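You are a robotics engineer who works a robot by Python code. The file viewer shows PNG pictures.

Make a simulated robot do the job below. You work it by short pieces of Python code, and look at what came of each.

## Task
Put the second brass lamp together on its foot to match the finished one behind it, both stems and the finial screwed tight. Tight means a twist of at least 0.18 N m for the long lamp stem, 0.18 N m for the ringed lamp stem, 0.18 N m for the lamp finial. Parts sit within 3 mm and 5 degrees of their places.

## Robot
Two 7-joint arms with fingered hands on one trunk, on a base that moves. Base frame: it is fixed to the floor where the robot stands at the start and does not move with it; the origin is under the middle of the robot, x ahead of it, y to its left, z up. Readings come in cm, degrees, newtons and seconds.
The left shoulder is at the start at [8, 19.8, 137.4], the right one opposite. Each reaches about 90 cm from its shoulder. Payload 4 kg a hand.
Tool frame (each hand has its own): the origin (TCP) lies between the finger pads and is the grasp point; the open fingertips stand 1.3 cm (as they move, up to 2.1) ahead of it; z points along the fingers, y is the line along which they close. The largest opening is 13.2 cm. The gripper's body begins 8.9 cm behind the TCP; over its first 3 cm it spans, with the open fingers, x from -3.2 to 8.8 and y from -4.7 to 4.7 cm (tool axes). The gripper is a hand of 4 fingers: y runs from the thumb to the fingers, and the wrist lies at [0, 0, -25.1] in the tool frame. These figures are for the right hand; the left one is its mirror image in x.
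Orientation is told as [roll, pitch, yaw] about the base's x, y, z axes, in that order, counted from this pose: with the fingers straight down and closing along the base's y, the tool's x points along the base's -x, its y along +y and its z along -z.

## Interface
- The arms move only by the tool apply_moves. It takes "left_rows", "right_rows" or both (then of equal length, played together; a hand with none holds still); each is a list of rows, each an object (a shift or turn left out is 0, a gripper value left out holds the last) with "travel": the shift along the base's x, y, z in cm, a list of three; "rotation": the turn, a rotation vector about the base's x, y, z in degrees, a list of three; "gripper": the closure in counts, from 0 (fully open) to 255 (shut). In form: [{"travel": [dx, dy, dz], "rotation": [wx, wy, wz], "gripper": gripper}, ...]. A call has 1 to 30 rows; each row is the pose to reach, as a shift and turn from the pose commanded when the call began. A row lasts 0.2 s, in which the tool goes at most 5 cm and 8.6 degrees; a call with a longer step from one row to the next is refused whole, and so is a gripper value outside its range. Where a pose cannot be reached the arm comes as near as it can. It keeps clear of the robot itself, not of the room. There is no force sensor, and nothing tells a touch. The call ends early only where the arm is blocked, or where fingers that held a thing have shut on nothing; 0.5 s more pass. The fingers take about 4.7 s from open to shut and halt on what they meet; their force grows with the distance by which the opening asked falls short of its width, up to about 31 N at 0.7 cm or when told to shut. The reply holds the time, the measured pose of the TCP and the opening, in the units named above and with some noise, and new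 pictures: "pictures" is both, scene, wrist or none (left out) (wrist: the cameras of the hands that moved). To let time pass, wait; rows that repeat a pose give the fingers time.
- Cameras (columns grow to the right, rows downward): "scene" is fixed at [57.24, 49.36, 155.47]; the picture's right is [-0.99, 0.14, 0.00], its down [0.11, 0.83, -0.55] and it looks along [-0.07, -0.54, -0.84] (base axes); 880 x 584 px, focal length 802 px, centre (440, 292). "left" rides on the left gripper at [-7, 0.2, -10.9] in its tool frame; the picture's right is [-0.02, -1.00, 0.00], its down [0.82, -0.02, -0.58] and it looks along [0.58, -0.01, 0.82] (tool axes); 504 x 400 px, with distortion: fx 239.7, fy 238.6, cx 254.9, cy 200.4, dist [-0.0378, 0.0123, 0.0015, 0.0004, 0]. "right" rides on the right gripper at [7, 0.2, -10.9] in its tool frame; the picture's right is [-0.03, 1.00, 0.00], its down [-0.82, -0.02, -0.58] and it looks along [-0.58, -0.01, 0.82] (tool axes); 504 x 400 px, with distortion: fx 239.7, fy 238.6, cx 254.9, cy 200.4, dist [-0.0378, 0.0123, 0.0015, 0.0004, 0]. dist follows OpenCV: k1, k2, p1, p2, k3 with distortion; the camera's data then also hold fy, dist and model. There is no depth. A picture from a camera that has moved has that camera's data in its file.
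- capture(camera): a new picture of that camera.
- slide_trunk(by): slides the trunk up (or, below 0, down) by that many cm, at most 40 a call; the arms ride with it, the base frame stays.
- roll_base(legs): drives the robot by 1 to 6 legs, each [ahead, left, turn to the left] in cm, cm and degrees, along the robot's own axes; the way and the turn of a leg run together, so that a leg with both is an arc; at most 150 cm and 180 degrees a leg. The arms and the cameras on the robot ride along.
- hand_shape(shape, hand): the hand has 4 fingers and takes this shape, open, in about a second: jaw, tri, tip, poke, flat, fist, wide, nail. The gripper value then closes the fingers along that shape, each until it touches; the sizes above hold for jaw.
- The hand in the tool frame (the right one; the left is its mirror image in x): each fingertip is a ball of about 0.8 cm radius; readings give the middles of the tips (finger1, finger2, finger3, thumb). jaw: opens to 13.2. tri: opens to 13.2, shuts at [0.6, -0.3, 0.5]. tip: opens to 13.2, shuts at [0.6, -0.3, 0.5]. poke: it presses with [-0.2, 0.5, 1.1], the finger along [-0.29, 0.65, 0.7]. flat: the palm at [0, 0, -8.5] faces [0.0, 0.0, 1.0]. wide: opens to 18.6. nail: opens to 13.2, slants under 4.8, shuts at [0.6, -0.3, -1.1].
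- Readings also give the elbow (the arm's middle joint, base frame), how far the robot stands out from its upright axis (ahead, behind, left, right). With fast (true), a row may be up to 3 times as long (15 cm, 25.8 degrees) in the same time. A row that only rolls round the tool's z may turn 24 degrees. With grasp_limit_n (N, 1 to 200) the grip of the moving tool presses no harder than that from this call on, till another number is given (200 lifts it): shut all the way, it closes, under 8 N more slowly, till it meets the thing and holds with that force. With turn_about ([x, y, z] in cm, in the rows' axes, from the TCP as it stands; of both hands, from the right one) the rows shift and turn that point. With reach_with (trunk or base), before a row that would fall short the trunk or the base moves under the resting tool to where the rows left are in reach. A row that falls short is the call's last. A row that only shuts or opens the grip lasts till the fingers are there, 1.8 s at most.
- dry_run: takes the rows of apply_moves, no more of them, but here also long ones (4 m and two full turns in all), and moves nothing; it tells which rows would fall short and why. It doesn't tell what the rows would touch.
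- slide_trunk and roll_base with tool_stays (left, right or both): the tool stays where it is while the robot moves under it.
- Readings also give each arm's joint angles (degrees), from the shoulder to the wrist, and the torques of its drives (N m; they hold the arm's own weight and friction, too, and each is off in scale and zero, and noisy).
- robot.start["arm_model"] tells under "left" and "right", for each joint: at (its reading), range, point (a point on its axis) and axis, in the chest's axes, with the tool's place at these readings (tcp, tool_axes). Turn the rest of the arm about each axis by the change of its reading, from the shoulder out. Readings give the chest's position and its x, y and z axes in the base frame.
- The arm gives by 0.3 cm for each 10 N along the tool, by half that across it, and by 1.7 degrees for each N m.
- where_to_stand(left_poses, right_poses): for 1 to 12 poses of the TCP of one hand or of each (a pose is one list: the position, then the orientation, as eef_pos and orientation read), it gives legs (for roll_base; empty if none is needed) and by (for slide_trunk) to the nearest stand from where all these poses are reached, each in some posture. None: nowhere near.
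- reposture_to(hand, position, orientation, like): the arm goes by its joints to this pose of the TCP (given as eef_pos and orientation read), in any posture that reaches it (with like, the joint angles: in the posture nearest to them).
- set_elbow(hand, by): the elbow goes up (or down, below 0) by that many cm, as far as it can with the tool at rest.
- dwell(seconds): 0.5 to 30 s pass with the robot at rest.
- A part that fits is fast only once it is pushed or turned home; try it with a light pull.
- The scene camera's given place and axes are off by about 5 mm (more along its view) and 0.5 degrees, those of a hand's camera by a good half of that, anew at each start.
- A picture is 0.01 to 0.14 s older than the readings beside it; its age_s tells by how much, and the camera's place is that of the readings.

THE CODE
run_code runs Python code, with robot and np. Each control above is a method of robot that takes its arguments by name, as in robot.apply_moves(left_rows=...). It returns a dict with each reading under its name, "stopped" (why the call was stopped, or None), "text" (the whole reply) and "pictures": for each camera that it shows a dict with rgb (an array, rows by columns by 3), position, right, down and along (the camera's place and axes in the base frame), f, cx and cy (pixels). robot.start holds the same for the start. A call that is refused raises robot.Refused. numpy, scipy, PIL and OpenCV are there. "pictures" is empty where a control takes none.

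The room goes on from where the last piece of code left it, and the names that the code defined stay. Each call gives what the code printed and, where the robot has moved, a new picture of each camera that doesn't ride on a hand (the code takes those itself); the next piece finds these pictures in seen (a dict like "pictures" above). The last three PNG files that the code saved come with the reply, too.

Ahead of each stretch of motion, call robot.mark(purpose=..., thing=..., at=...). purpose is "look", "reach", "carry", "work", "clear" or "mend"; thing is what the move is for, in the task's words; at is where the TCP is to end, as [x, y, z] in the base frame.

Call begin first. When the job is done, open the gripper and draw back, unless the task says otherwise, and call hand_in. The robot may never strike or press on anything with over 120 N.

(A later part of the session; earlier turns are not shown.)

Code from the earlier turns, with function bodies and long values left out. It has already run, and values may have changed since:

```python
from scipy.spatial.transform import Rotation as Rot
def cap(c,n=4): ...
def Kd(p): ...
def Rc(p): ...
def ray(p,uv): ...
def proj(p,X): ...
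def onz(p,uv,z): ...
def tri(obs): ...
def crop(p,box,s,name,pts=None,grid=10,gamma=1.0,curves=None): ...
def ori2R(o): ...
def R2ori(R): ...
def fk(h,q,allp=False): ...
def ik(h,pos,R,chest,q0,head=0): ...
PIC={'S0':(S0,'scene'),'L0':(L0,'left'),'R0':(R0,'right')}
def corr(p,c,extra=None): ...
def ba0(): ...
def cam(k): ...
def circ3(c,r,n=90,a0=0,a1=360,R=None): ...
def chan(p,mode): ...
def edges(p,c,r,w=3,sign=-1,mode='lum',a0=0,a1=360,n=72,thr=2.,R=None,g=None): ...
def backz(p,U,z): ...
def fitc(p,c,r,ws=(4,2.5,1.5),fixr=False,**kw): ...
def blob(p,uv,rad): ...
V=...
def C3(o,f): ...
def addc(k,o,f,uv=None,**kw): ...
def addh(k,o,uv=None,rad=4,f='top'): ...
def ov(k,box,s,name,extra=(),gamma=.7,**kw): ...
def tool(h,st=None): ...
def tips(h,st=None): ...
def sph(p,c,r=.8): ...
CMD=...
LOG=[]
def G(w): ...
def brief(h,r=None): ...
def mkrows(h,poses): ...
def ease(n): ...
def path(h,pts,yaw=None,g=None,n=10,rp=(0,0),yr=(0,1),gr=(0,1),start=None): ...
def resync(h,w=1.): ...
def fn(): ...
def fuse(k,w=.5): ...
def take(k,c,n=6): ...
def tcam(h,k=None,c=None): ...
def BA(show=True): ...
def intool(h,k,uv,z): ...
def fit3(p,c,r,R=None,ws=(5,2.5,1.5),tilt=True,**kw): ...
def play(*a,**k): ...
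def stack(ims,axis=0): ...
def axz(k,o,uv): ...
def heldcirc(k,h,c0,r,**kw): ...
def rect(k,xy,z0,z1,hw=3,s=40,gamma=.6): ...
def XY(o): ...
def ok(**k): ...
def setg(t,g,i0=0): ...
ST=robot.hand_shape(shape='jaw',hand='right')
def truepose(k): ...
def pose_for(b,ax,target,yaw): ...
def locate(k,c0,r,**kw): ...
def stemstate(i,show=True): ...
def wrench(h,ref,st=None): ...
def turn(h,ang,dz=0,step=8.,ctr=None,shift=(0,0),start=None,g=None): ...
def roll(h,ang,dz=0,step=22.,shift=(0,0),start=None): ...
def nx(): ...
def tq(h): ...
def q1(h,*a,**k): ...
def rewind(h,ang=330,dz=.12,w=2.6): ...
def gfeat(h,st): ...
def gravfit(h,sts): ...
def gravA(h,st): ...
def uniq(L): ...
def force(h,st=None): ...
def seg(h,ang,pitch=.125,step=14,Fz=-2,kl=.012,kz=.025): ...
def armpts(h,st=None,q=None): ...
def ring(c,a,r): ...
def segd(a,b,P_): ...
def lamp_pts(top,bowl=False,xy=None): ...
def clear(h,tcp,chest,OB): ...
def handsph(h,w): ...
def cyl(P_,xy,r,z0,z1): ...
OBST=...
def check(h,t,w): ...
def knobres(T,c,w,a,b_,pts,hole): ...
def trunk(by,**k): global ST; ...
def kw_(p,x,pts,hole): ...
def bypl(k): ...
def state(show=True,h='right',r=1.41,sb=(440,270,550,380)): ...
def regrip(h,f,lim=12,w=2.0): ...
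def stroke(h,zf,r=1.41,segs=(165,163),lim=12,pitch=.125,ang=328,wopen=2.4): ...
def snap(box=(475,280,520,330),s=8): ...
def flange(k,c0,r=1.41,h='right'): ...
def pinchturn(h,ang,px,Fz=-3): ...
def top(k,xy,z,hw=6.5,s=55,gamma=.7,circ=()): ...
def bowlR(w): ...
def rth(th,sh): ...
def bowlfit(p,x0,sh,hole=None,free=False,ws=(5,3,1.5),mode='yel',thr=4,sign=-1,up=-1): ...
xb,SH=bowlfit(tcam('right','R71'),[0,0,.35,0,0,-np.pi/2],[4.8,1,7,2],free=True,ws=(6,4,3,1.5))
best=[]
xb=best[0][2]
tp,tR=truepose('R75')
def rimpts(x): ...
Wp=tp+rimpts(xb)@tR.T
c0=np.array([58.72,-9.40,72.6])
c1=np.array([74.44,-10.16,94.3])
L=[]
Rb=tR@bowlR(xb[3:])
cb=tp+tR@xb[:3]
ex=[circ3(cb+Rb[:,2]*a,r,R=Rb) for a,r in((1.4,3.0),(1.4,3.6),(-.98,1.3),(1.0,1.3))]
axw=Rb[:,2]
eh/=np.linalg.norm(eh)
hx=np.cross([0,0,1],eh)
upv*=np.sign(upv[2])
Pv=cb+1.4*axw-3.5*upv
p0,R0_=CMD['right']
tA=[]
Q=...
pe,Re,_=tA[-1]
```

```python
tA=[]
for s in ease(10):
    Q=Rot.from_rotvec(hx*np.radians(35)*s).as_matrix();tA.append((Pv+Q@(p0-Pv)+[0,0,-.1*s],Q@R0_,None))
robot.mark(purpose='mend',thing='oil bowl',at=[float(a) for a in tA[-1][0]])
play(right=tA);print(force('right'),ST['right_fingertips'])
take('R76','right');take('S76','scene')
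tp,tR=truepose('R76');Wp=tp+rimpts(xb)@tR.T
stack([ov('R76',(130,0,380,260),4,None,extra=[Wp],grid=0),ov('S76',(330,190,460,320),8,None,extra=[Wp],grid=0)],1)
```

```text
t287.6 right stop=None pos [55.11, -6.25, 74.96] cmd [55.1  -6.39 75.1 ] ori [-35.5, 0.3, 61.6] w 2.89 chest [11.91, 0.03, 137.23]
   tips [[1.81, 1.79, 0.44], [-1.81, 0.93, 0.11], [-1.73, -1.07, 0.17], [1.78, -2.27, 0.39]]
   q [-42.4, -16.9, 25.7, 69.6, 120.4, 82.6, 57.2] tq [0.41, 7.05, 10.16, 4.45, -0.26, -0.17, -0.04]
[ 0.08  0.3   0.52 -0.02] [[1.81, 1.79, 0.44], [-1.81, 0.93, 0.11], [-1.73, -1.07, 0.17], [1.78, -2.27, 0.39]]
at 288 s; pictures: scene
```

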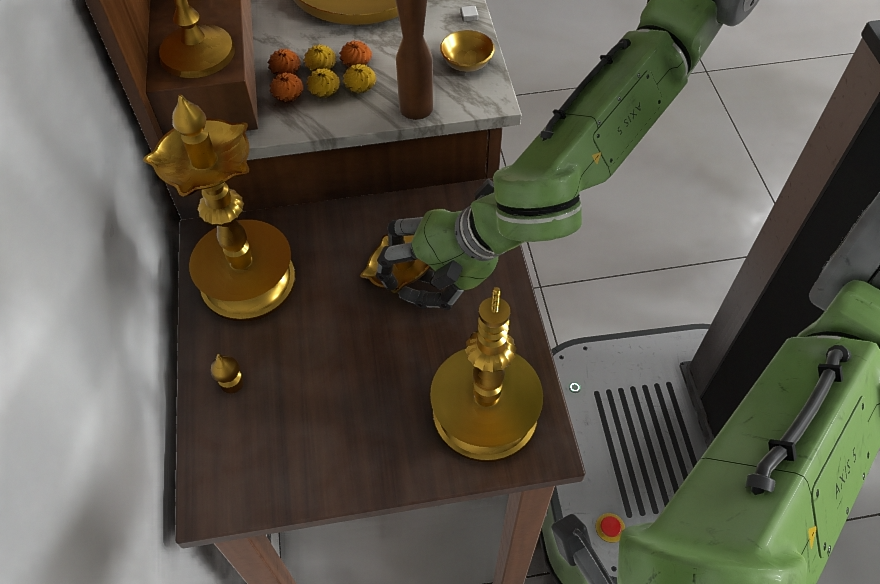

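```python
stack([ov('R76',(130,0,380,260),3,None,extra=[Wp],grid=0),ov('S76',(340,200,470,330),6,None,extra=[Wp],grid=0)],1)
print(tp,[tp+tR@np.array(q) for q in ST['right_fingertips']])
```

```text
[55.15 -6.23 74.91] [array([53.23, -7.26, 73.52]), array([55.4 , -4.31, 74.27]), array([56.83, -5.17, 75.38]), array([56.13, -8.78, 75.92])]
at 288 s; pictures: p85.png
```

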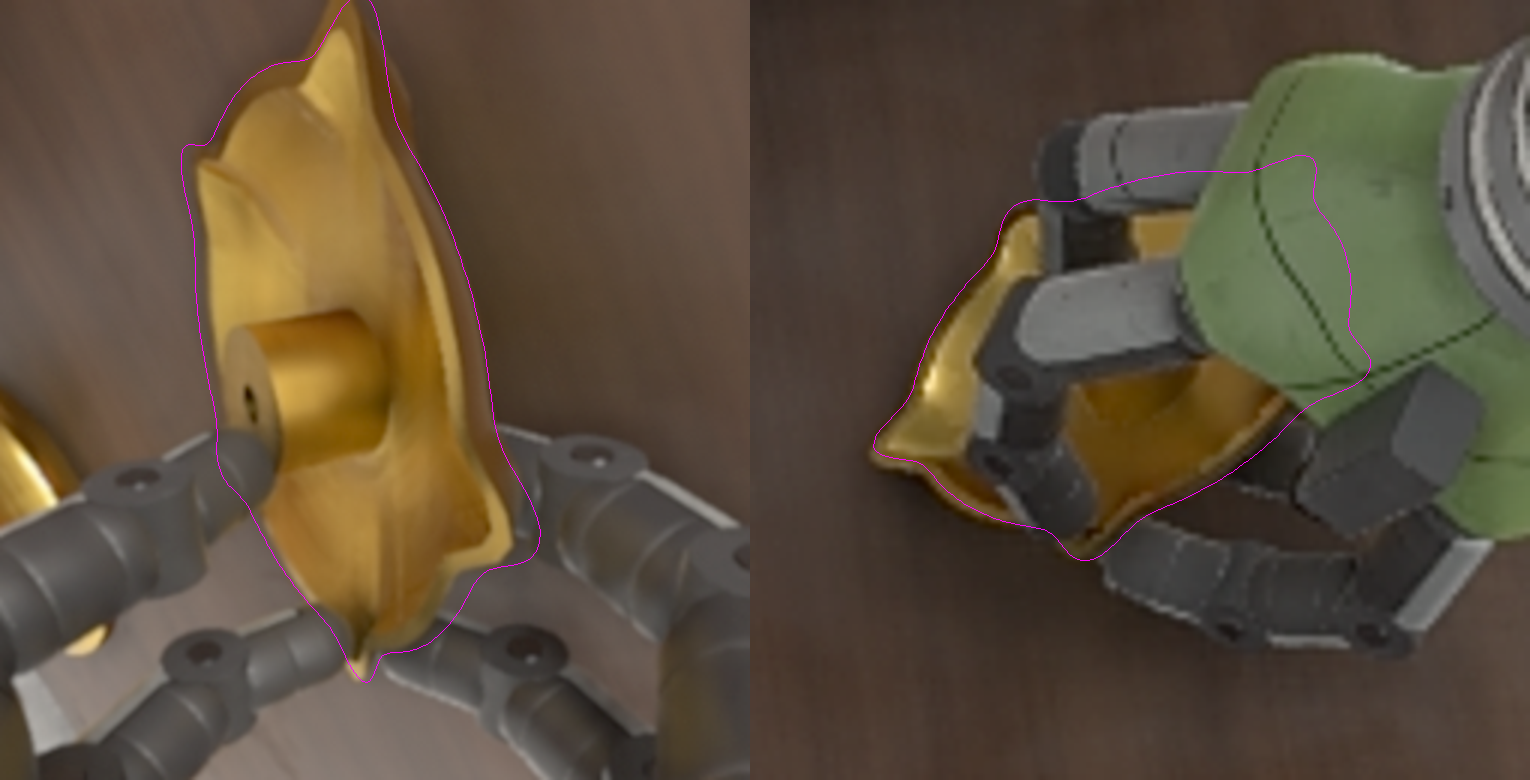

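```python
p0,R0_=CMD['right'];tB=[(p0,R0_,G(4.3))]+[(p0+eh*3.4*s+[0,0,.05*s],R0_,None) for s in ease(7)]
robot.mark(purpose='mend',thing='oil bowl',at=[float(a) for a in tB[-1][0]])
check('right',tB,4.4)
play(right=tB);print(force('right'))
take('R77','right');take('S77','scene')
stack([ov('R77',(40,0,340,260),3,None,grid=0),ov('S77',(350,200,480,330),6,None,grid=0)],1)
```

```text
right {}
t290.3 right stop=None pos [52.11, -4.62, 74.83] cmd [52.11 -4.75 75.15] ori [-35.1, 0.4, 61.6] w 4.23 chest [11.88, 0.03, 137.24]
   tips [[1.72, 3.02, 0.41], [-1.81, 2.78, 0.47], [-1.82, -2.88, 0.54], [1.83, -2.95, 0.46]]
   q [-48.3, -18.7, 26.2, 70.9, 118.7, 87.0, 60.4] tq [0.12, 7.7, 9.59, 4.51, -0.69, -0.2, -0.03]
[ 0.55 -0.47  1.91 -0.02]
at 290 s; pictures: scene, p86.png
```

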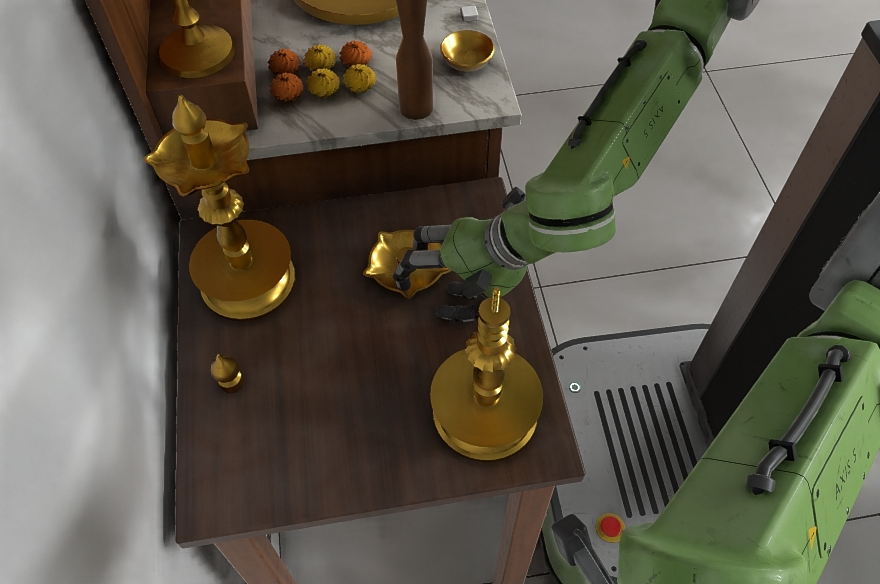

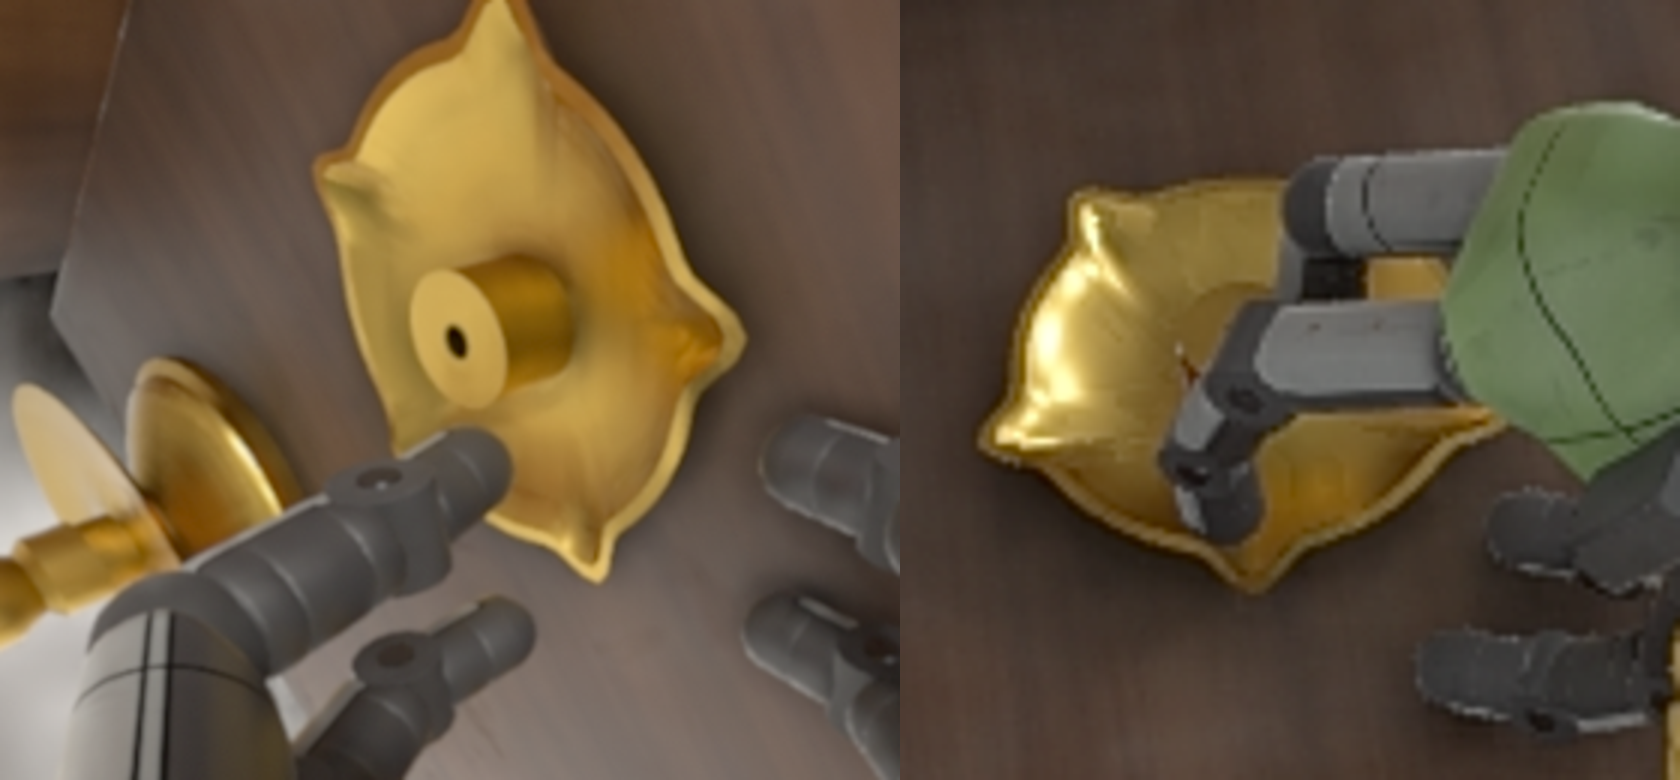

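```python
hp=onz(cam('R77'),blob(cam('R77'),(40+457/3,341/3),7),74.28);print(hp)
sp=onz(cam('S77'),(350+(1252-900)/6,200+596/6),73.3);a0=np.arctan2(*(sp-hp)[1::-1]);print(np.degrees(a0))
xw,_=bowlfit(cam('R77'),[hp[0],hp[1],73.3,0,0,a0],SH,up=1)
xs,_=bowlfit(cam('S77'),[hp[0],hp[1],73.3,0,0,a0],SH,up=1,ws=(3,1.5))
print(truepose('R77')[0])
stack([ov('R77',(40,0,340,260),3,None,grid=0,extra=[rimpts(xw)]),ov('S77',(350,200,480,330),6,None,grid=0,extra=[rimpts(xw)])],1)
for i,l in enumerate(LOG[-24:-5]): print(l['time_s'],l['right_eef_pos'],l['right_orientation'],l['right_fingertips'])
```

```text
[54.45 -9.71 74.28]
84.3475464831002
rim [54.57 -9.72 73.19] axis [ -0.5  -0.2 100. ] spout 85.9 n 203 hole pred [192.07 113.64] seen [191.77 113.6 ]
rim [ 54.53 -10.97  71.57] axis [ 1.5  3.1 99.9] spout 85.5 n 143 hole pred [406.59 255.78] seen [406.43 263.22]
[52.17 -4.6  74.76]
252.6 [48.27, 11.33, 92.72] [-0.4, -0.3, 103.3] [[1.8, 0.36, 0.25], [-1.82, 0.68, 0.36], [-1.8, -0.25, 0.25], [1.89, -0.69, 0.47]]
253.6 [48.47, 11.29, 92.78] [-0.4, -0.2, 91.4] [[1.84, 0.2, 0.3], [-1.8, 0.81, 0.48], [-1.75, -0.31, 0.29], [1.89, -0.69, 0.47]]
254.3 [48.47, 11.28, 92.75] [-0.1, -0.3, 91.3] [[1.76, 0.19, 0.18], [-1.73, 0.75, 0.42], [-1.83, -0.21, 0.21], [1.89, -0.69, 0.47]]
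255.2 [48.36, 11.28, 92.59] [-0.3, -0.6, 79.7] [[1.79, 0.13, 0.25], [-1.76, 0.82, 0.32], [-1.76, -0.14, 0.25], [1.89, -0.69, 0.47]]
256.3 [48.55, 11.1, 92.56] [-0.1, -0.5, 67.4] [[1.84, 0.01, 0.09], [-1.86, 0.74, 0.5], [-1.76, 0.04, 0.25], [1.81, -0.74, 0.49]]
257.3 [48.45, 11.1, 92.48] [0.1, -0.5, 55.4] [[1.77, 0.04, 0.1], [-1.82, 1.28, 0.49], [-1.83, 0.04, 0.02], [1.89, -1.12, 0.44]]
261.6 [48.23, 11.4, 92.45] [0.3, -0.2, 55.2] [[1.76, 3.02, 0.58], [-1.78, 2.99, 0.58], [-1.8, -2.95, 0.52], [1.87, -3.06, 0.55]]
263.1 [49.16, 13.05, 91.7] [0.3, -0.2, 55.2] [[1.77, 2.93, 0.54], [-1.81, 2.86, 0.64], [-1.79, -2.87, 0.49], [1.89, -2.85, 0.61]]
265.5 [49.28, 12.84, 91.62] [0.3, -0.2, 55.2] [[1.73, 1.61, 0.44], [-1.87, 0.33, 0.5], [-1.74, -0.62, 0.48], [1.94, -1.67, 0.52]]
266.6 [49.47, 12.74, 91.67] [0.1, -0.1, 47.6] [[1.85, 1.46, 0.41], [-1.74, 0.35, 0.51], [-1.74, -0.62, 0.48], [1.78, -1.72, 0.48]]
267.7 [49.64, 12.54, 91.66] [0.4, 0.2, 39.6] [[1.85, 1.46, 0.41], [-1.74, 0.35, 0.51], [-1.74, -0.62, 0.48], [1.79, -1.62, 0.4]]
268.8 [49.65, 12.2, 91.61] [0.2, 0.0, 31.6] [[1.82, 1.44, 0.26], [-1.74, 0.35, 0.51], [-1.75, -0.59, 0.45], [1.75, -1.49, 0.36]]
269.9 [49.6, 12.02, 91.58] [0.8, 0.0, 23.6] [[1.82, 1.44, 0.26], [-1.74, 0.35, 0.51], [-1.75, -0.59, 0.45], [1.75, -1.49, 0.36]]
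271.0 [49.61, 11.88, 91.65] [0.7, 0.2, 15.8] [[1.82, 1.44, 0.26], [-1.74, 0.35, 0.51], [-1.75, -0.59, 0.45], [1.75, -1.49, 0.36]]
272.1 [49.43, 11.56, 91.57] [0.6, 0.4, 5.7] [[1.79, 1.21, 0.27], [-1.74, 0.35, 0.51], [-1.75, -0.59, 0.45], [1.81, -1.4, 0.35]]
273.1 [49.55, 11.52, 91.47] [0.2, -0.2, 4.9] [[1.8, 2.74, 0.44], [-1.82, 2.01, 0.57], [-1.89, -2.18, 0.54], [1.86, -3.09, 0.54]]
273.6 [49.54, 11.55, 91.52] [0.1, -0.3, 4.9] [[1.82, 3.12, 0.45], [-1.79, 2.83, 0.45], [-1.86, -2.95, 0.59], [1.86, -3.09, 0.54]]
279.1 [58.52, -9.55, 77.62] [0.1, -0.3, 57.9] [[1.76, 5.85, 0.46], [-1.73, 5.94, 0.49], [-1.85, -5.94, 0.46], [1.92, -5.89, 0.5]]
280.8 [58.6, -9.32, 73.73] [0.1, -0.1, 57.8] [[1.76, 5.85, 0.46], [-1.73, 5.94, 0.49], [-1.85, -5.94, 0.46], [1.92, -5.89, 0.5]]
at 290 s; pictures: p87.png
```

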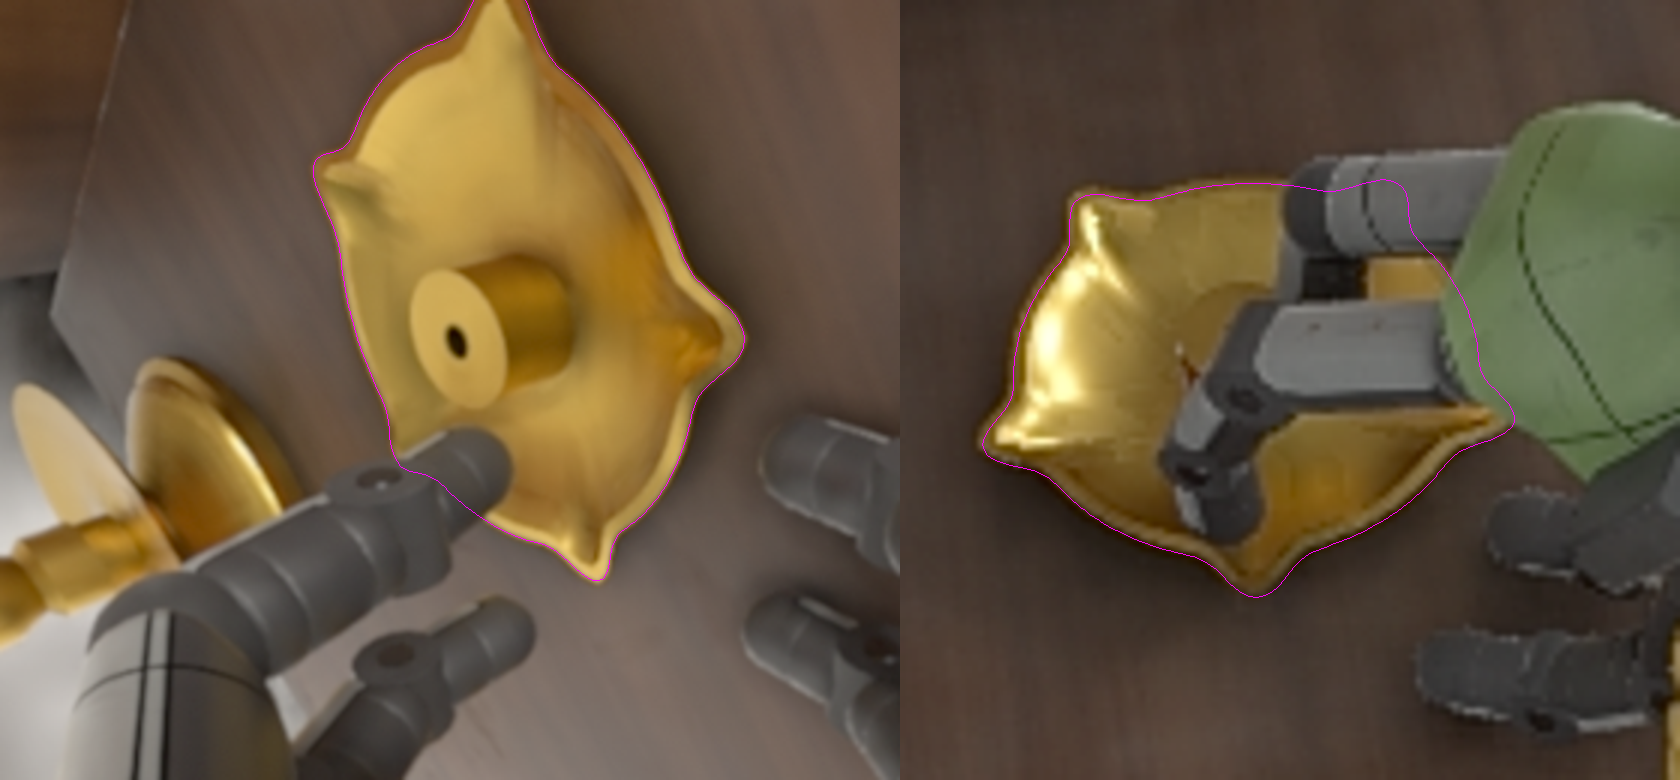

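```python
hub=np.array([54.53,-9.75]);yw=67.5;Rg=ori2R([0,0,yw]);pg=np.r_[hub,75.1]-Rg@[1.8,0,0]
OBST['bowl']=[(hub,5.8,72,73.3),(hub,1.3,72,74.3)]
p0=CMD['right'][0]
t=setg(path('right',[p0+[0,0,3],pg+[0,0,4],pg+[0,0,2.5],pg],yaw=yw,n=11,yr=(0,.85)),G(3.4),4)
check('right',t,3.6);print([round(check('right',[a],3.6)['bowl'][0],1) for a in t[::2]])
if ok(right=t):
    robot.mark(purpose='mend',thing='oil bowl',at=[float(a) for a in pg]);play(right=t)
    take('R78','right');take('S78','scene');tp,tR=truepose('R78')
    c_=tR.T@(np.r_[hub,73.3]-tp);d_=tR.T@[np.cos(xw[5]),np.sin(xw[5]),0]
    xt,_=bowlfit(tcam('right','R78'),[*c_,0,0,np.arctan2(d_[1],d_[0])],SH);print(c_,tp,force('right'))
    stack([ov('R78',(130,30,390,290),3,None,grid=0,extra=[tp+rimpts(xt)@tR.T]),ov('S78',(340,190,470,320),6,None,grid=0)],1)
```

```text
right {'bowl': (-0.1, 0)}
right {'bowl': (-0.1, 0)}
right {'bowl': (1.2, 0)}
right {'bowl': (2.6, 0)}
right {'bowl': (2.0, 0)}
right {'bowl': (0.9, 0)}
right {'bowl': (0.5, 0)}
[-0.1, 1.2, 2.6, 2.0, 0.9, 0.5]
t292.8 right stop=None pos [55.31, -7.96, 74.96] cmd [55.22 -8.09 75.1 ] ori [0.2, 0.2, 67.6] w 3.39 chest [11.94, 0.03, 137.24]
   tips [[1.82, 2.5, 0.48], [-1.83, 2.5, 0.51], [-1.81, -2.52, 0.49], [1.79, -2.5, 0.42]]
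   q [-18.4, -9.1, 32.3, 61.1, 148.4, 101.8, 9.2] tq [0.7, 11.23, 11.77, 4.6, 0.06, -0.04, 0.03]
rim [ 1.96 -0.04  1.53] axis [ -0.4  -0.7 100. ] spout 161.8 n 170 hole pred [249.3  152.81] seen [249.22 152.64]
[ 1.99 -0.02  1.52] [55.27 -7.9  74.81] [0.41 0.12 0.21 0.04]
at 293 s; pictures: scene, p88.png
```

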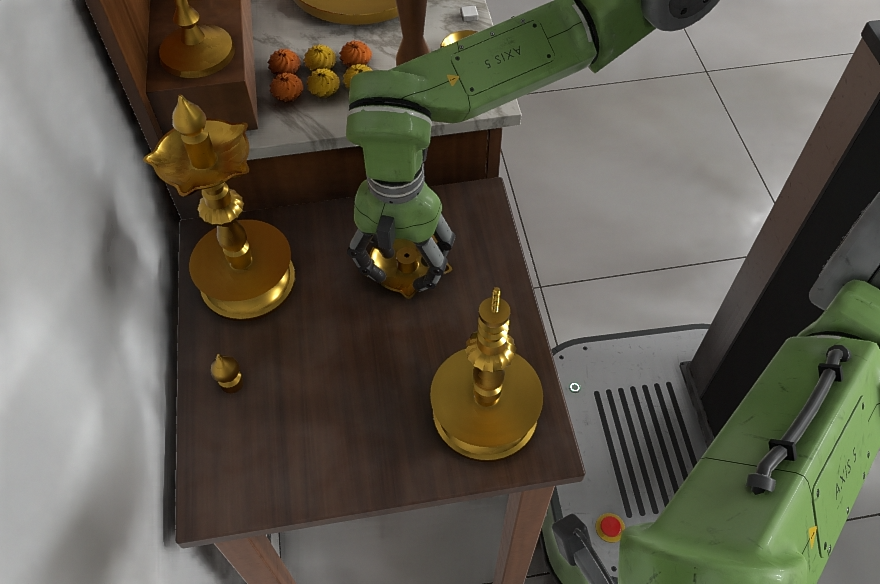

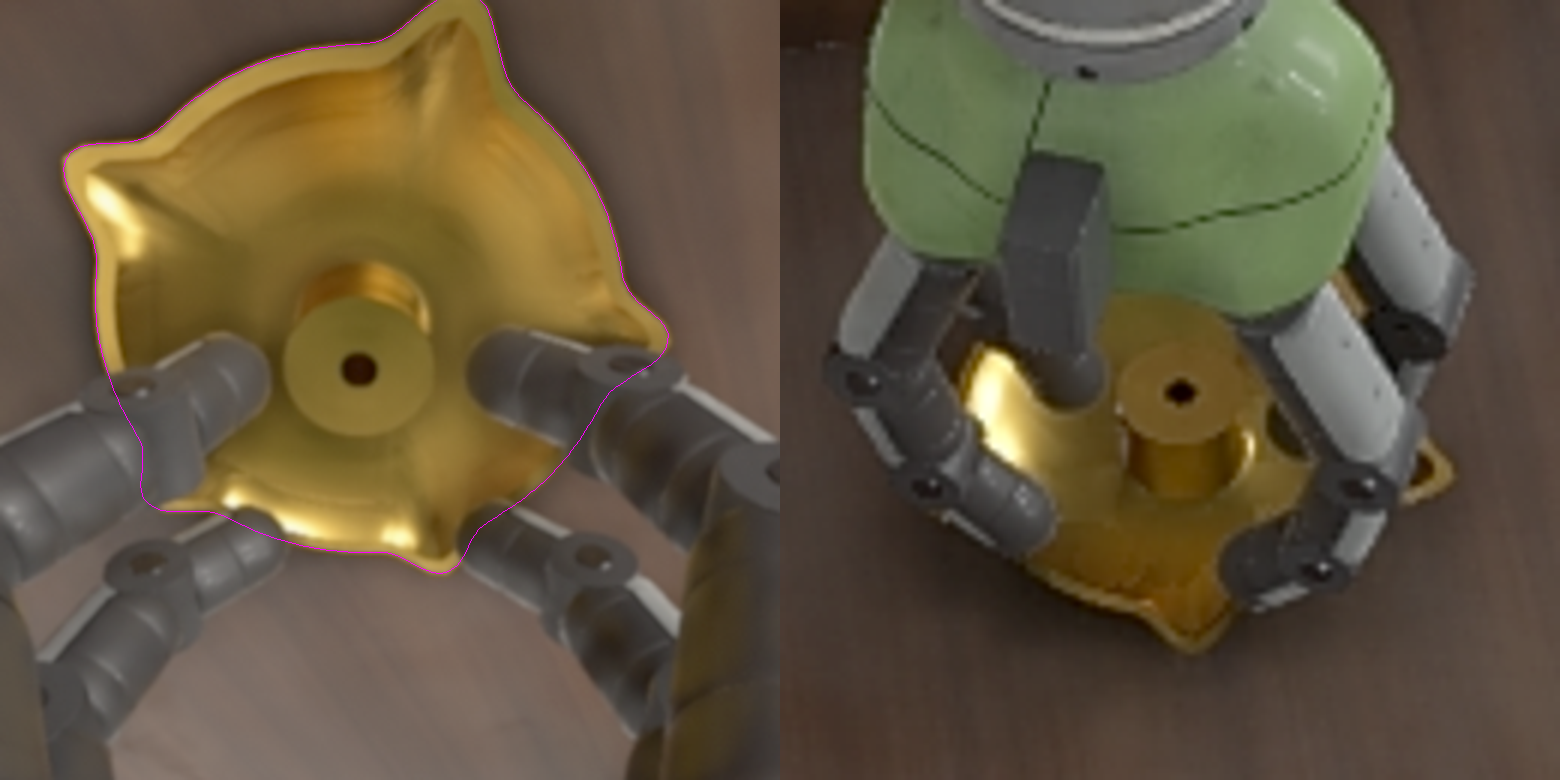

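```python
p=tcam('right','R78')
def ballcurve(p,c,r):
    c=np.array(c,float);v=c-p['position'];v/=np.linalg.norm(v);a=np.cross(v,[0,1,0]);a/=np.linalg.norm(a);return proj(p,circ3(c,r,R=np.c_[a,np.cross(v,a),v]))
cv=[ballcurve(p,c,.78) for c in([1.8,2.5,.5],[1.8,-2.5,.5],[-1.8,2.5,.5],[-1.8,-2.5,.5])]+[proj(p,circ3(xt[:3]-[0,0,.98],1.3))]
crop(p,(180,115,330,235),9,fn(),curves=cv,gamma=.6)
```

```text
at 293 s; pictures: p89.png
```

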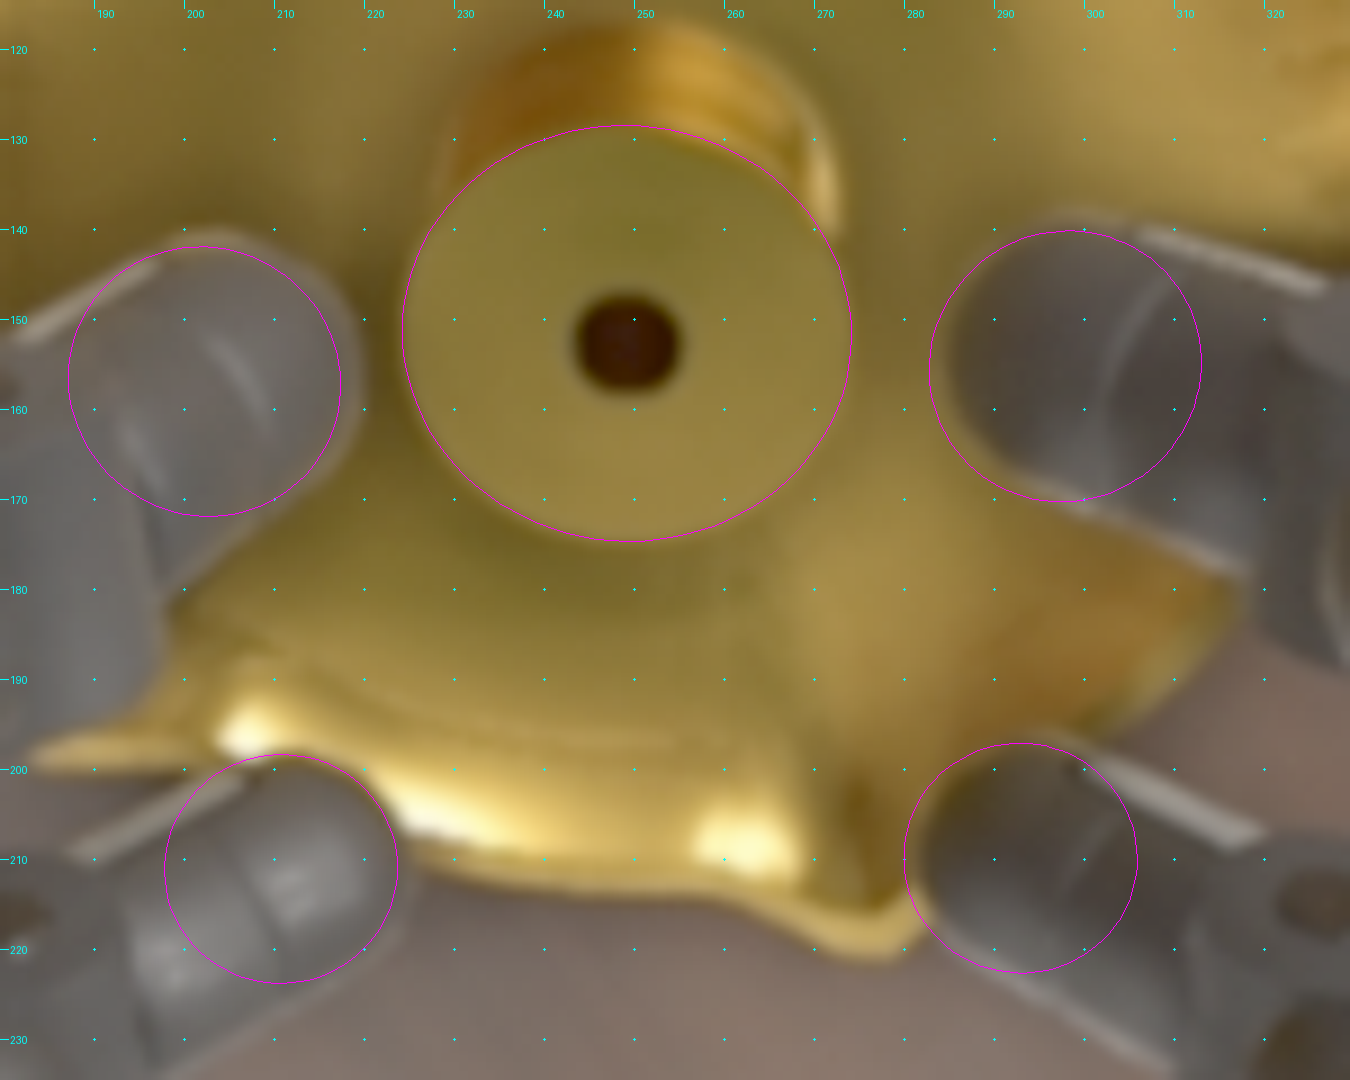

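```python
p0,R0_=CMD['right'];pp=np.array([1.8,0,.5]);P0=p0+R0_@pp;t=[]
for s in ease(4):
    R_=R0_@Rot.from_euler('y',-6*s,degrees=True).as_matrix();P_=P0+s*(R0_@[.09,-.15,.7]);t.append((P_-R_@pp,R_,G(2.8)))
print(t[-1][0]+t[-1][1]@[-1.8,0,.5],t[-1][0]+t[-1][1]@pp)
assert (t[-1][1]@[-3.6,0,0])[2]>0
robot.mark(purpose='reach',thing='oil bowl',at=[float(a) for a in t[-1][0]]);play(right=t)
def bstate(i,x0,sb=(340,190,470,320),show=True):
    global tp,tR
    k=f'R{i}';take(k,'right');take(f'S{i}','scene');tp,tR=truepose(k)
    x,_=bowlfit(tcam('right',k),x0,SH,ws=(9,5,3,1.5));R=bowlR(x[3:]);a=R[:,2];d=tR@R[:,0]
    print('  hub top',x[:3]-.98*a,'axis at pinch z',x[:3]+a*(.5-x[2])/a[2],'\n  world bottom',tp+tR@(x[:3]+1.4*a),'axis%',100*tR@a,'spout',round(np.degrees(np.arctan2(d[1],d[0]))%72,1),'F',force('right'))
    if show: stack([ov(k,(120,0,390,270),3,None,grid=0,extra=[tp+rimpts(x)@tR.T]),ov(f'S{i}',sb,6,None,grid=0,extra=[tp+rimpts(x)@tR.T])],1)
    return x
xt2=bstate(79,[1.87+.035,.11,.83,0,np.radians(6),xt[5]])
```

```text
[56.   -6.58 74.28] [54.63 -9.89 73.9 ]
t294.1 right stop=None pos [55.31, -8.03, 74.36] cmd [55.3  -8.28 74.59] ori [0.2, -6.3, 67.6] w 2.72 chest [11.87, 0.03, 137.24]
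   tips [[1.78, 2.21, 0.45], [-1.74, 2.13, 0.54], [-1.77, -1.89, 0.42], [1.9, -2.18, 0.59]]
   q [-14.6, -11.7, 31.4, 64.3, 155.9, 96.4, 7.0] tq [-0.06, 8.62, 9.56, 4.37, -0.02, -0.16, 0.03]
rim [1.91 0.11 0.88] axis [11.  -0.3 99.4] spout 161.9 n 165 hole pred [251.89 161.08] seen [251.82 160.85]
  hub top [ 1.8   0.11 -0.1 ] axis at pinch z [1.87 0.11 0.5 ] 
  world bottom [54.55 -9.73 71.9 ] axis% [   0.     -0.03 -100.  ] spout 13.7 F [ 0.84  0.16 -2.91  0.02]
Traceback (most recent call last):
  File "code87", line 14, in <module>
    xt2=bstate(79,[1.87+.035,.11,.83,0,np.radians(6),xt[5]])
  File "code87", line 12, in bstate
    if show: stack([ov(k,(120,0,390,270),3,None,grid=0,extra=[tp+rimpts(x)@tR.T]),ov(f'S{i}',sb,6,None,grid=0,extra=[tp+rimpts(x)@tR.T])],1)
             ~~~~~^^^^^^^^^^^^^^^^^^^^^^^^^^^^^^^^^^^^^^^^^^^^^^^^^^^^^^^^^^^^^^^^^^^^^^^^^^^^^^^^^^^^^^^^^^^^^^^^^^^^^^^^^^^^^^^^^^^^^^^^^^
  File "code23", line 19, in stack
    Image.fromarray(np.concatenate([np.array(i) for i in ims],axis)).save(fn())
                    ~~~~~~~~~~~~~~^^^^^^^^^^^^^^^^^^^^^^^^^^^^^^^^^
ValueError: all the input array dimensions except for the concatenation axis must match exactly, but along dimension 0, the array at index 0 has size 810 and the array at index 1 has size 780
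at 294 s; pictures: scene
```

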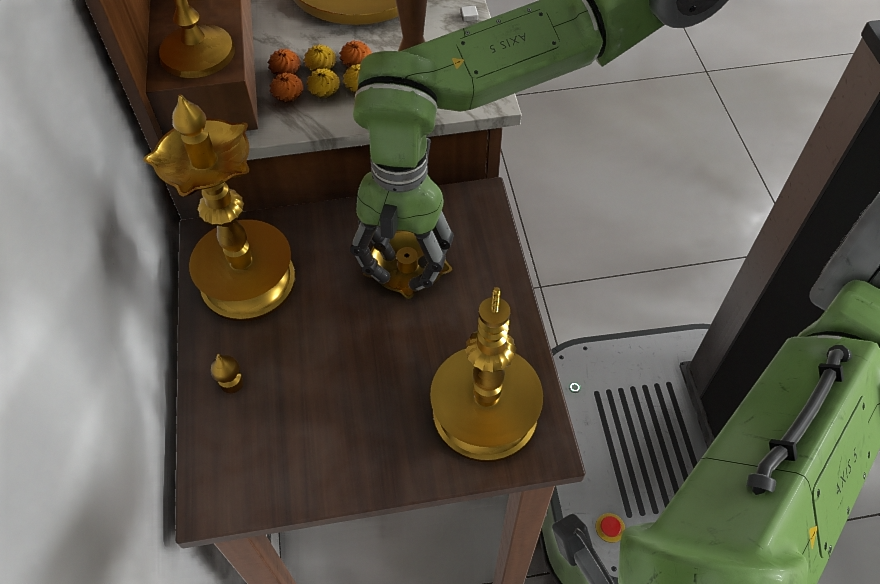

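```python
def bstate(i,x0,sb=(340,190,470,320),show=True):
    global tp,tR
    k=f'R{i}';take(k,'right');take(f'S{i}','scene');tp,tR=truepose(k)
    x,_=bowlfit(tcam('right',k),x0,SH,ws=(9,5,3,1.5));R=bowlR(x[3:]);a=R[:,2];d=tR@R[:,0]
    print('  hub top',x[:3]-.98*a,'axis at pinch z',x[:3]+a*(.5-x[2])/a[2],'\n  world bottom',tp+tR@(x[:3]+1.4*a),'axis%',100*tR@a,'spout',round(np.degrees(np.arctan2(d[1],d[0]))%72,1),'F',force('right'))
    H=tp+tR@(x[:3]-.98*a);u=blob(cam(f'S{i}'),proj(cam(f'S{i}'),H)[0],5);print('  hole world',H,'by scene',onz(cam(f'S{i}'),u,H[2]),u)
    if show: stack([ov(k,(125,0,385,260),3,None,grid=0,extra=[tp+rimpts(x)@tR.T]),ov(f'S{i}',sb,6,None,grid=0,extra=[tp+rimpts(x)@tR.T])],1)
    return x
xt2=bstate(79,[1.91,.11,.88,0,np.radians(6.3),xt[5]],show=False)
p0,R0_=CMD['right']
q1('right',right=[(p0,R0_,255)],grasp_limit_n=14)
xt3=bstate(80,xt2)
print(ST['right_fingertips'])
```

```text
rim [1.91 0.11 0.88] axis [10.9 -0.4 99.4] spout 161.9 n 165 hole pred [251.89 161.06] seen [251.82 160.85]
  hub top [ 1.8   0.11 -0.1 ] axis at pinch z [1.87 0.11 0.5 ] 
  world bottom [54.55 -9.72 71.9 ] axis% [   0.08    0.02 -100.  ] spout 13.7 F [ 0.84  0.16 -2.91  0.02]
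  hole world [54.55 -9.72 74.28] by scene [54.62 -9.8  74.28] [406.33 254.95]

   295.9 yaw 67.6 q7 7.1 tq [0.26, 10.2, 11.07, 4.4, 0.19, 0.18, 0.0] w 1.56 [1.74, 0.31, -0.87, -1.7]
rim [1.85 0.14 0.77] axis [10.4 -0.5 99.5] spout 159.8 n 153 hole pred [252.57 162.92] seen [252.4  162.68]
  hub top [ 1.75  0.14 -0.21] axis at pinch z [1.82 0.14 0.5 ] 
  world bottom [54.45 -9.65 71.93] axis% [   0.05    0.15 -100.  ] spout 15.8 F [-0.64  0.22  0.88  0.01]
  hole world [54.45 -9.65 74.31] by scene [54.59 -9.74 74.31] [406.63 255.17]
[[1.9, 1.74, 0.58], [-1.78, 0.31, 0.33], [-1.8, -0.87, 0.32], [1.83, -1.7, 0.52]]
at 296 s; pictures: scene, p90.png
```

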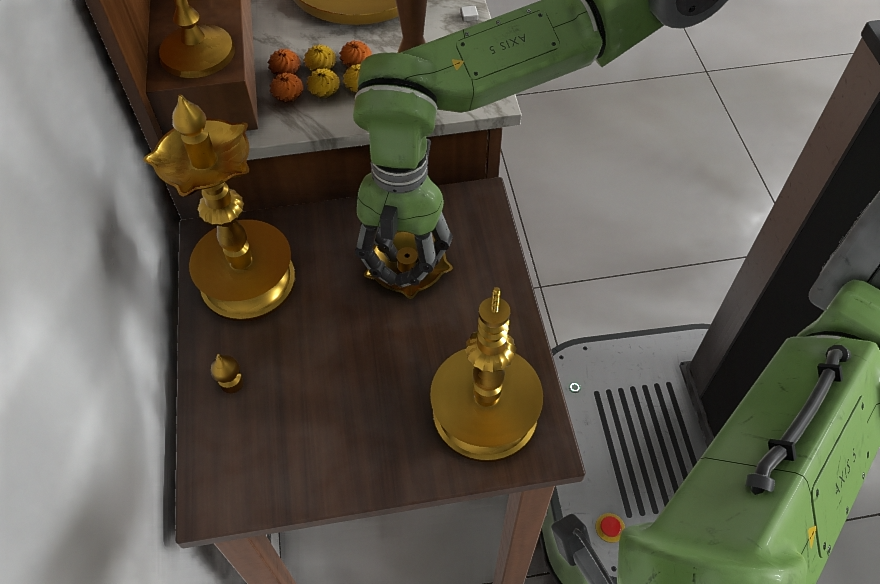

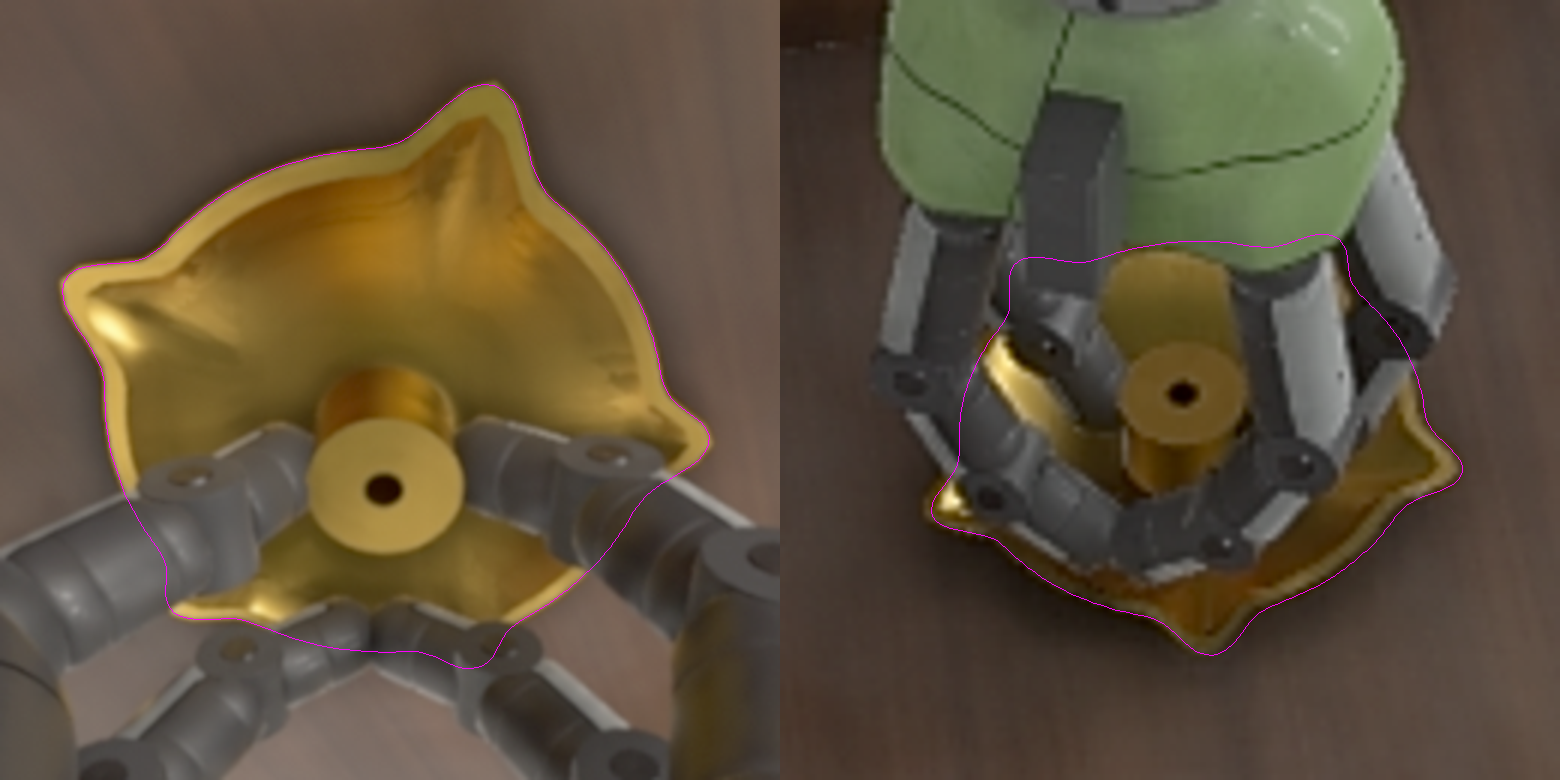

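```python
p0,R0_=CMD['right'];t=[(p0+[0,0,1.2*s],R0_,None) for s in ease(4)]
robot.mark(purpose='carry',thing='oil bowl',at=[float(a) for a in t[-1][0]])
q1('right',right=t)
xt4=bstate(81,xt3);print(ST['right_fingertips'])
```

```text
297.2 yaw 67.6 q7 6.3 tq [0.46, 12.5, 12.84, 5.26, 0.26, 0.01, 0.01] w 1.5 [1.74, 0.31, -0.83, -1.51]
rim [1.91 0.18 0.83] axis [12.5 -0.3 99.2] spout 162.8 n 156 hole pred [253.36 161.68] seen [253.23 161.51]
  hub top [ 1.79  0.18 -0.14] axis at pinch z [1.87 0.18 0.5 ] 
  world bottom [54.41 -9.74 72.95] axis% [ -0.74  -1.61 -99.98] spout 12.9 F [0.4  0.54 3.43 0.02]
  hole world [54.43 -9.7  75.33] by scene [54.57 -9.8  75.33] [406.35 249.84]
[[1.9, 1.74, 0.58], [-1.78, 0.31, 0.33], [-1.81, -0.83, 0.31], [1.98, -1.51, 0.55]]
at 297 s; pictures: scene, p91.png
```

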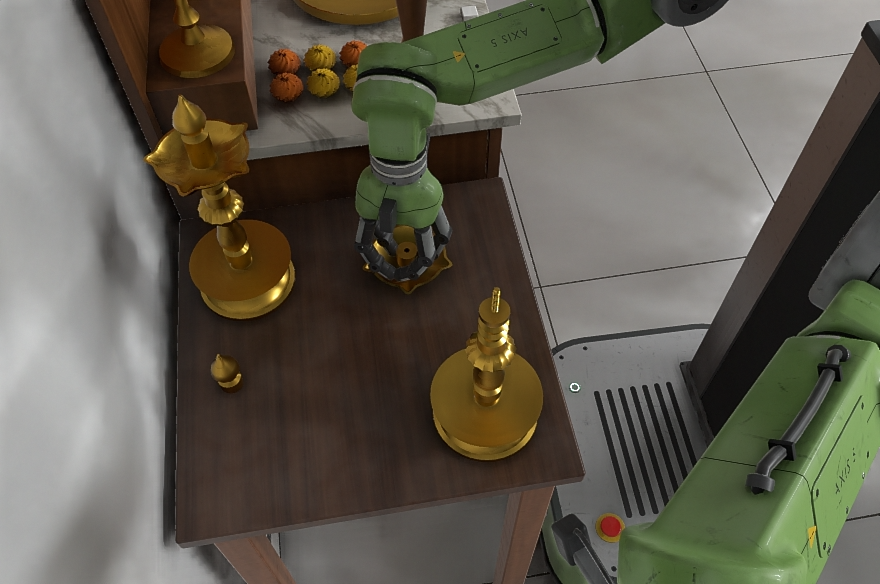

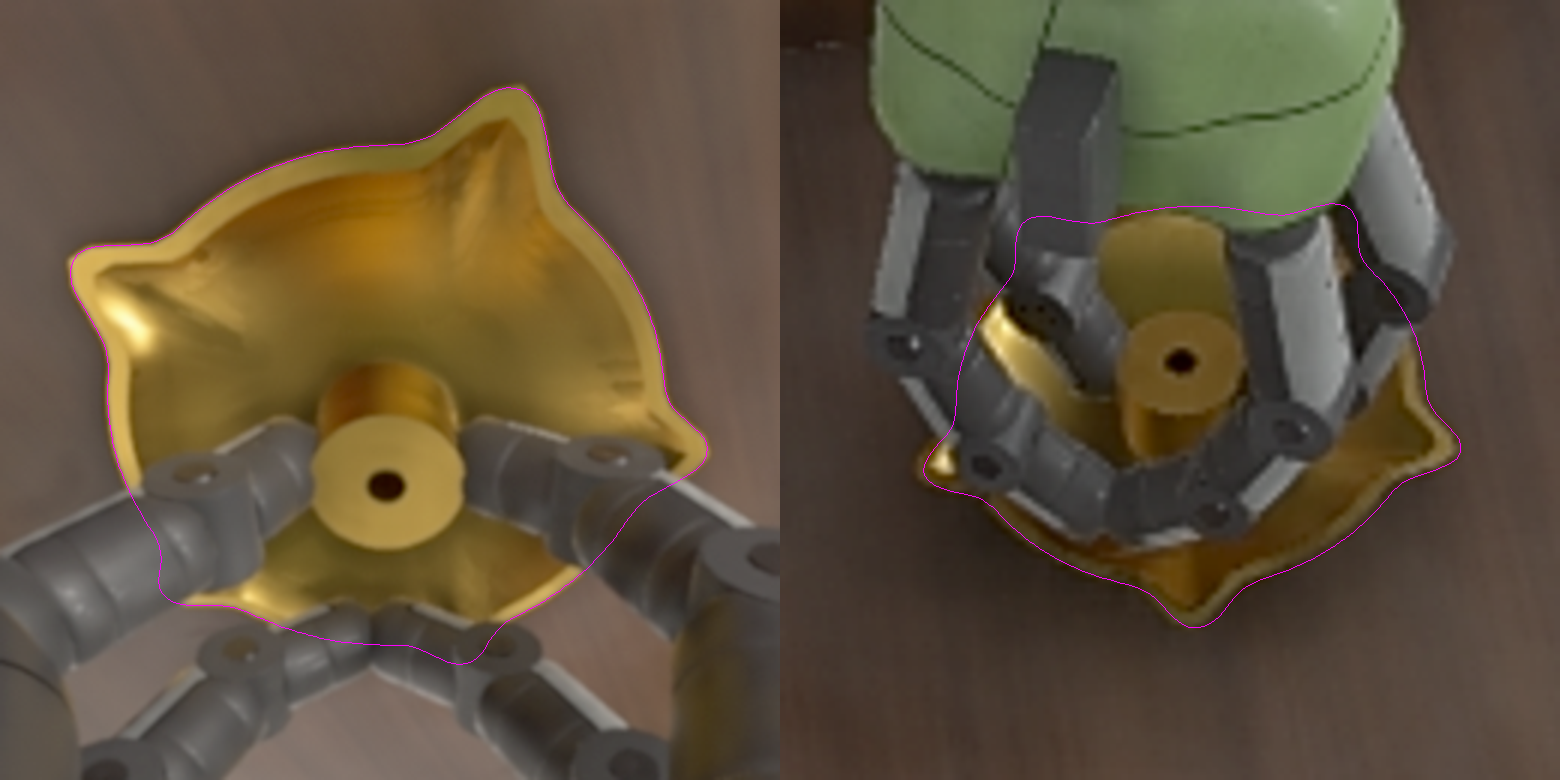

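```python
ST=robot.dwell(seconds=2.5);LOG.append({a:b for a,b in ST.items() if a!='pictures'})
xt5=bstate(82,xt4,show=False);print(ST['right_fingertips'])
a=cam('R81')['rgb'].astype(float);b=cam('R82')['rgb'].astype(float);c=cam('R80')['rgb'].astype(float)
stack([crop(np.clip(128+3*(a-c),0,255),(170,100,340,240),5,None,grid=0),crop(np.clip(128+3*(b-a),0,255),(170,100,340,240),5,None,grid=0)],1)
```

```text
rim [1.86 0.18 0.83] axis [11.1 -0.7 99.4] spout 161.0 n 153 hole pred [253.43 162.36] seen [253.25 162.19]
  hub top [ 1.75  0.19 -0.14] axis at pinch z [1.82 0.18 0.5 ] 
  world bottom [54.44 -9.67 72.94] axis% [   0.13   -0.44 -100.  ] spout 14.6 F [0.25 0.1  3.64 0.01]
  hole world [54.44 -9.66 75.32] by scene [54.6  -9.74 75.32] [406.21 250.24]
[[1.9, 1.74, 0.58], [-1.78, 0.31, 0.33], [-1.81, -0.83, 0.31], [1.8, -1.61, 0.53]]
at 300 s; pictures: scene, p92.png
```

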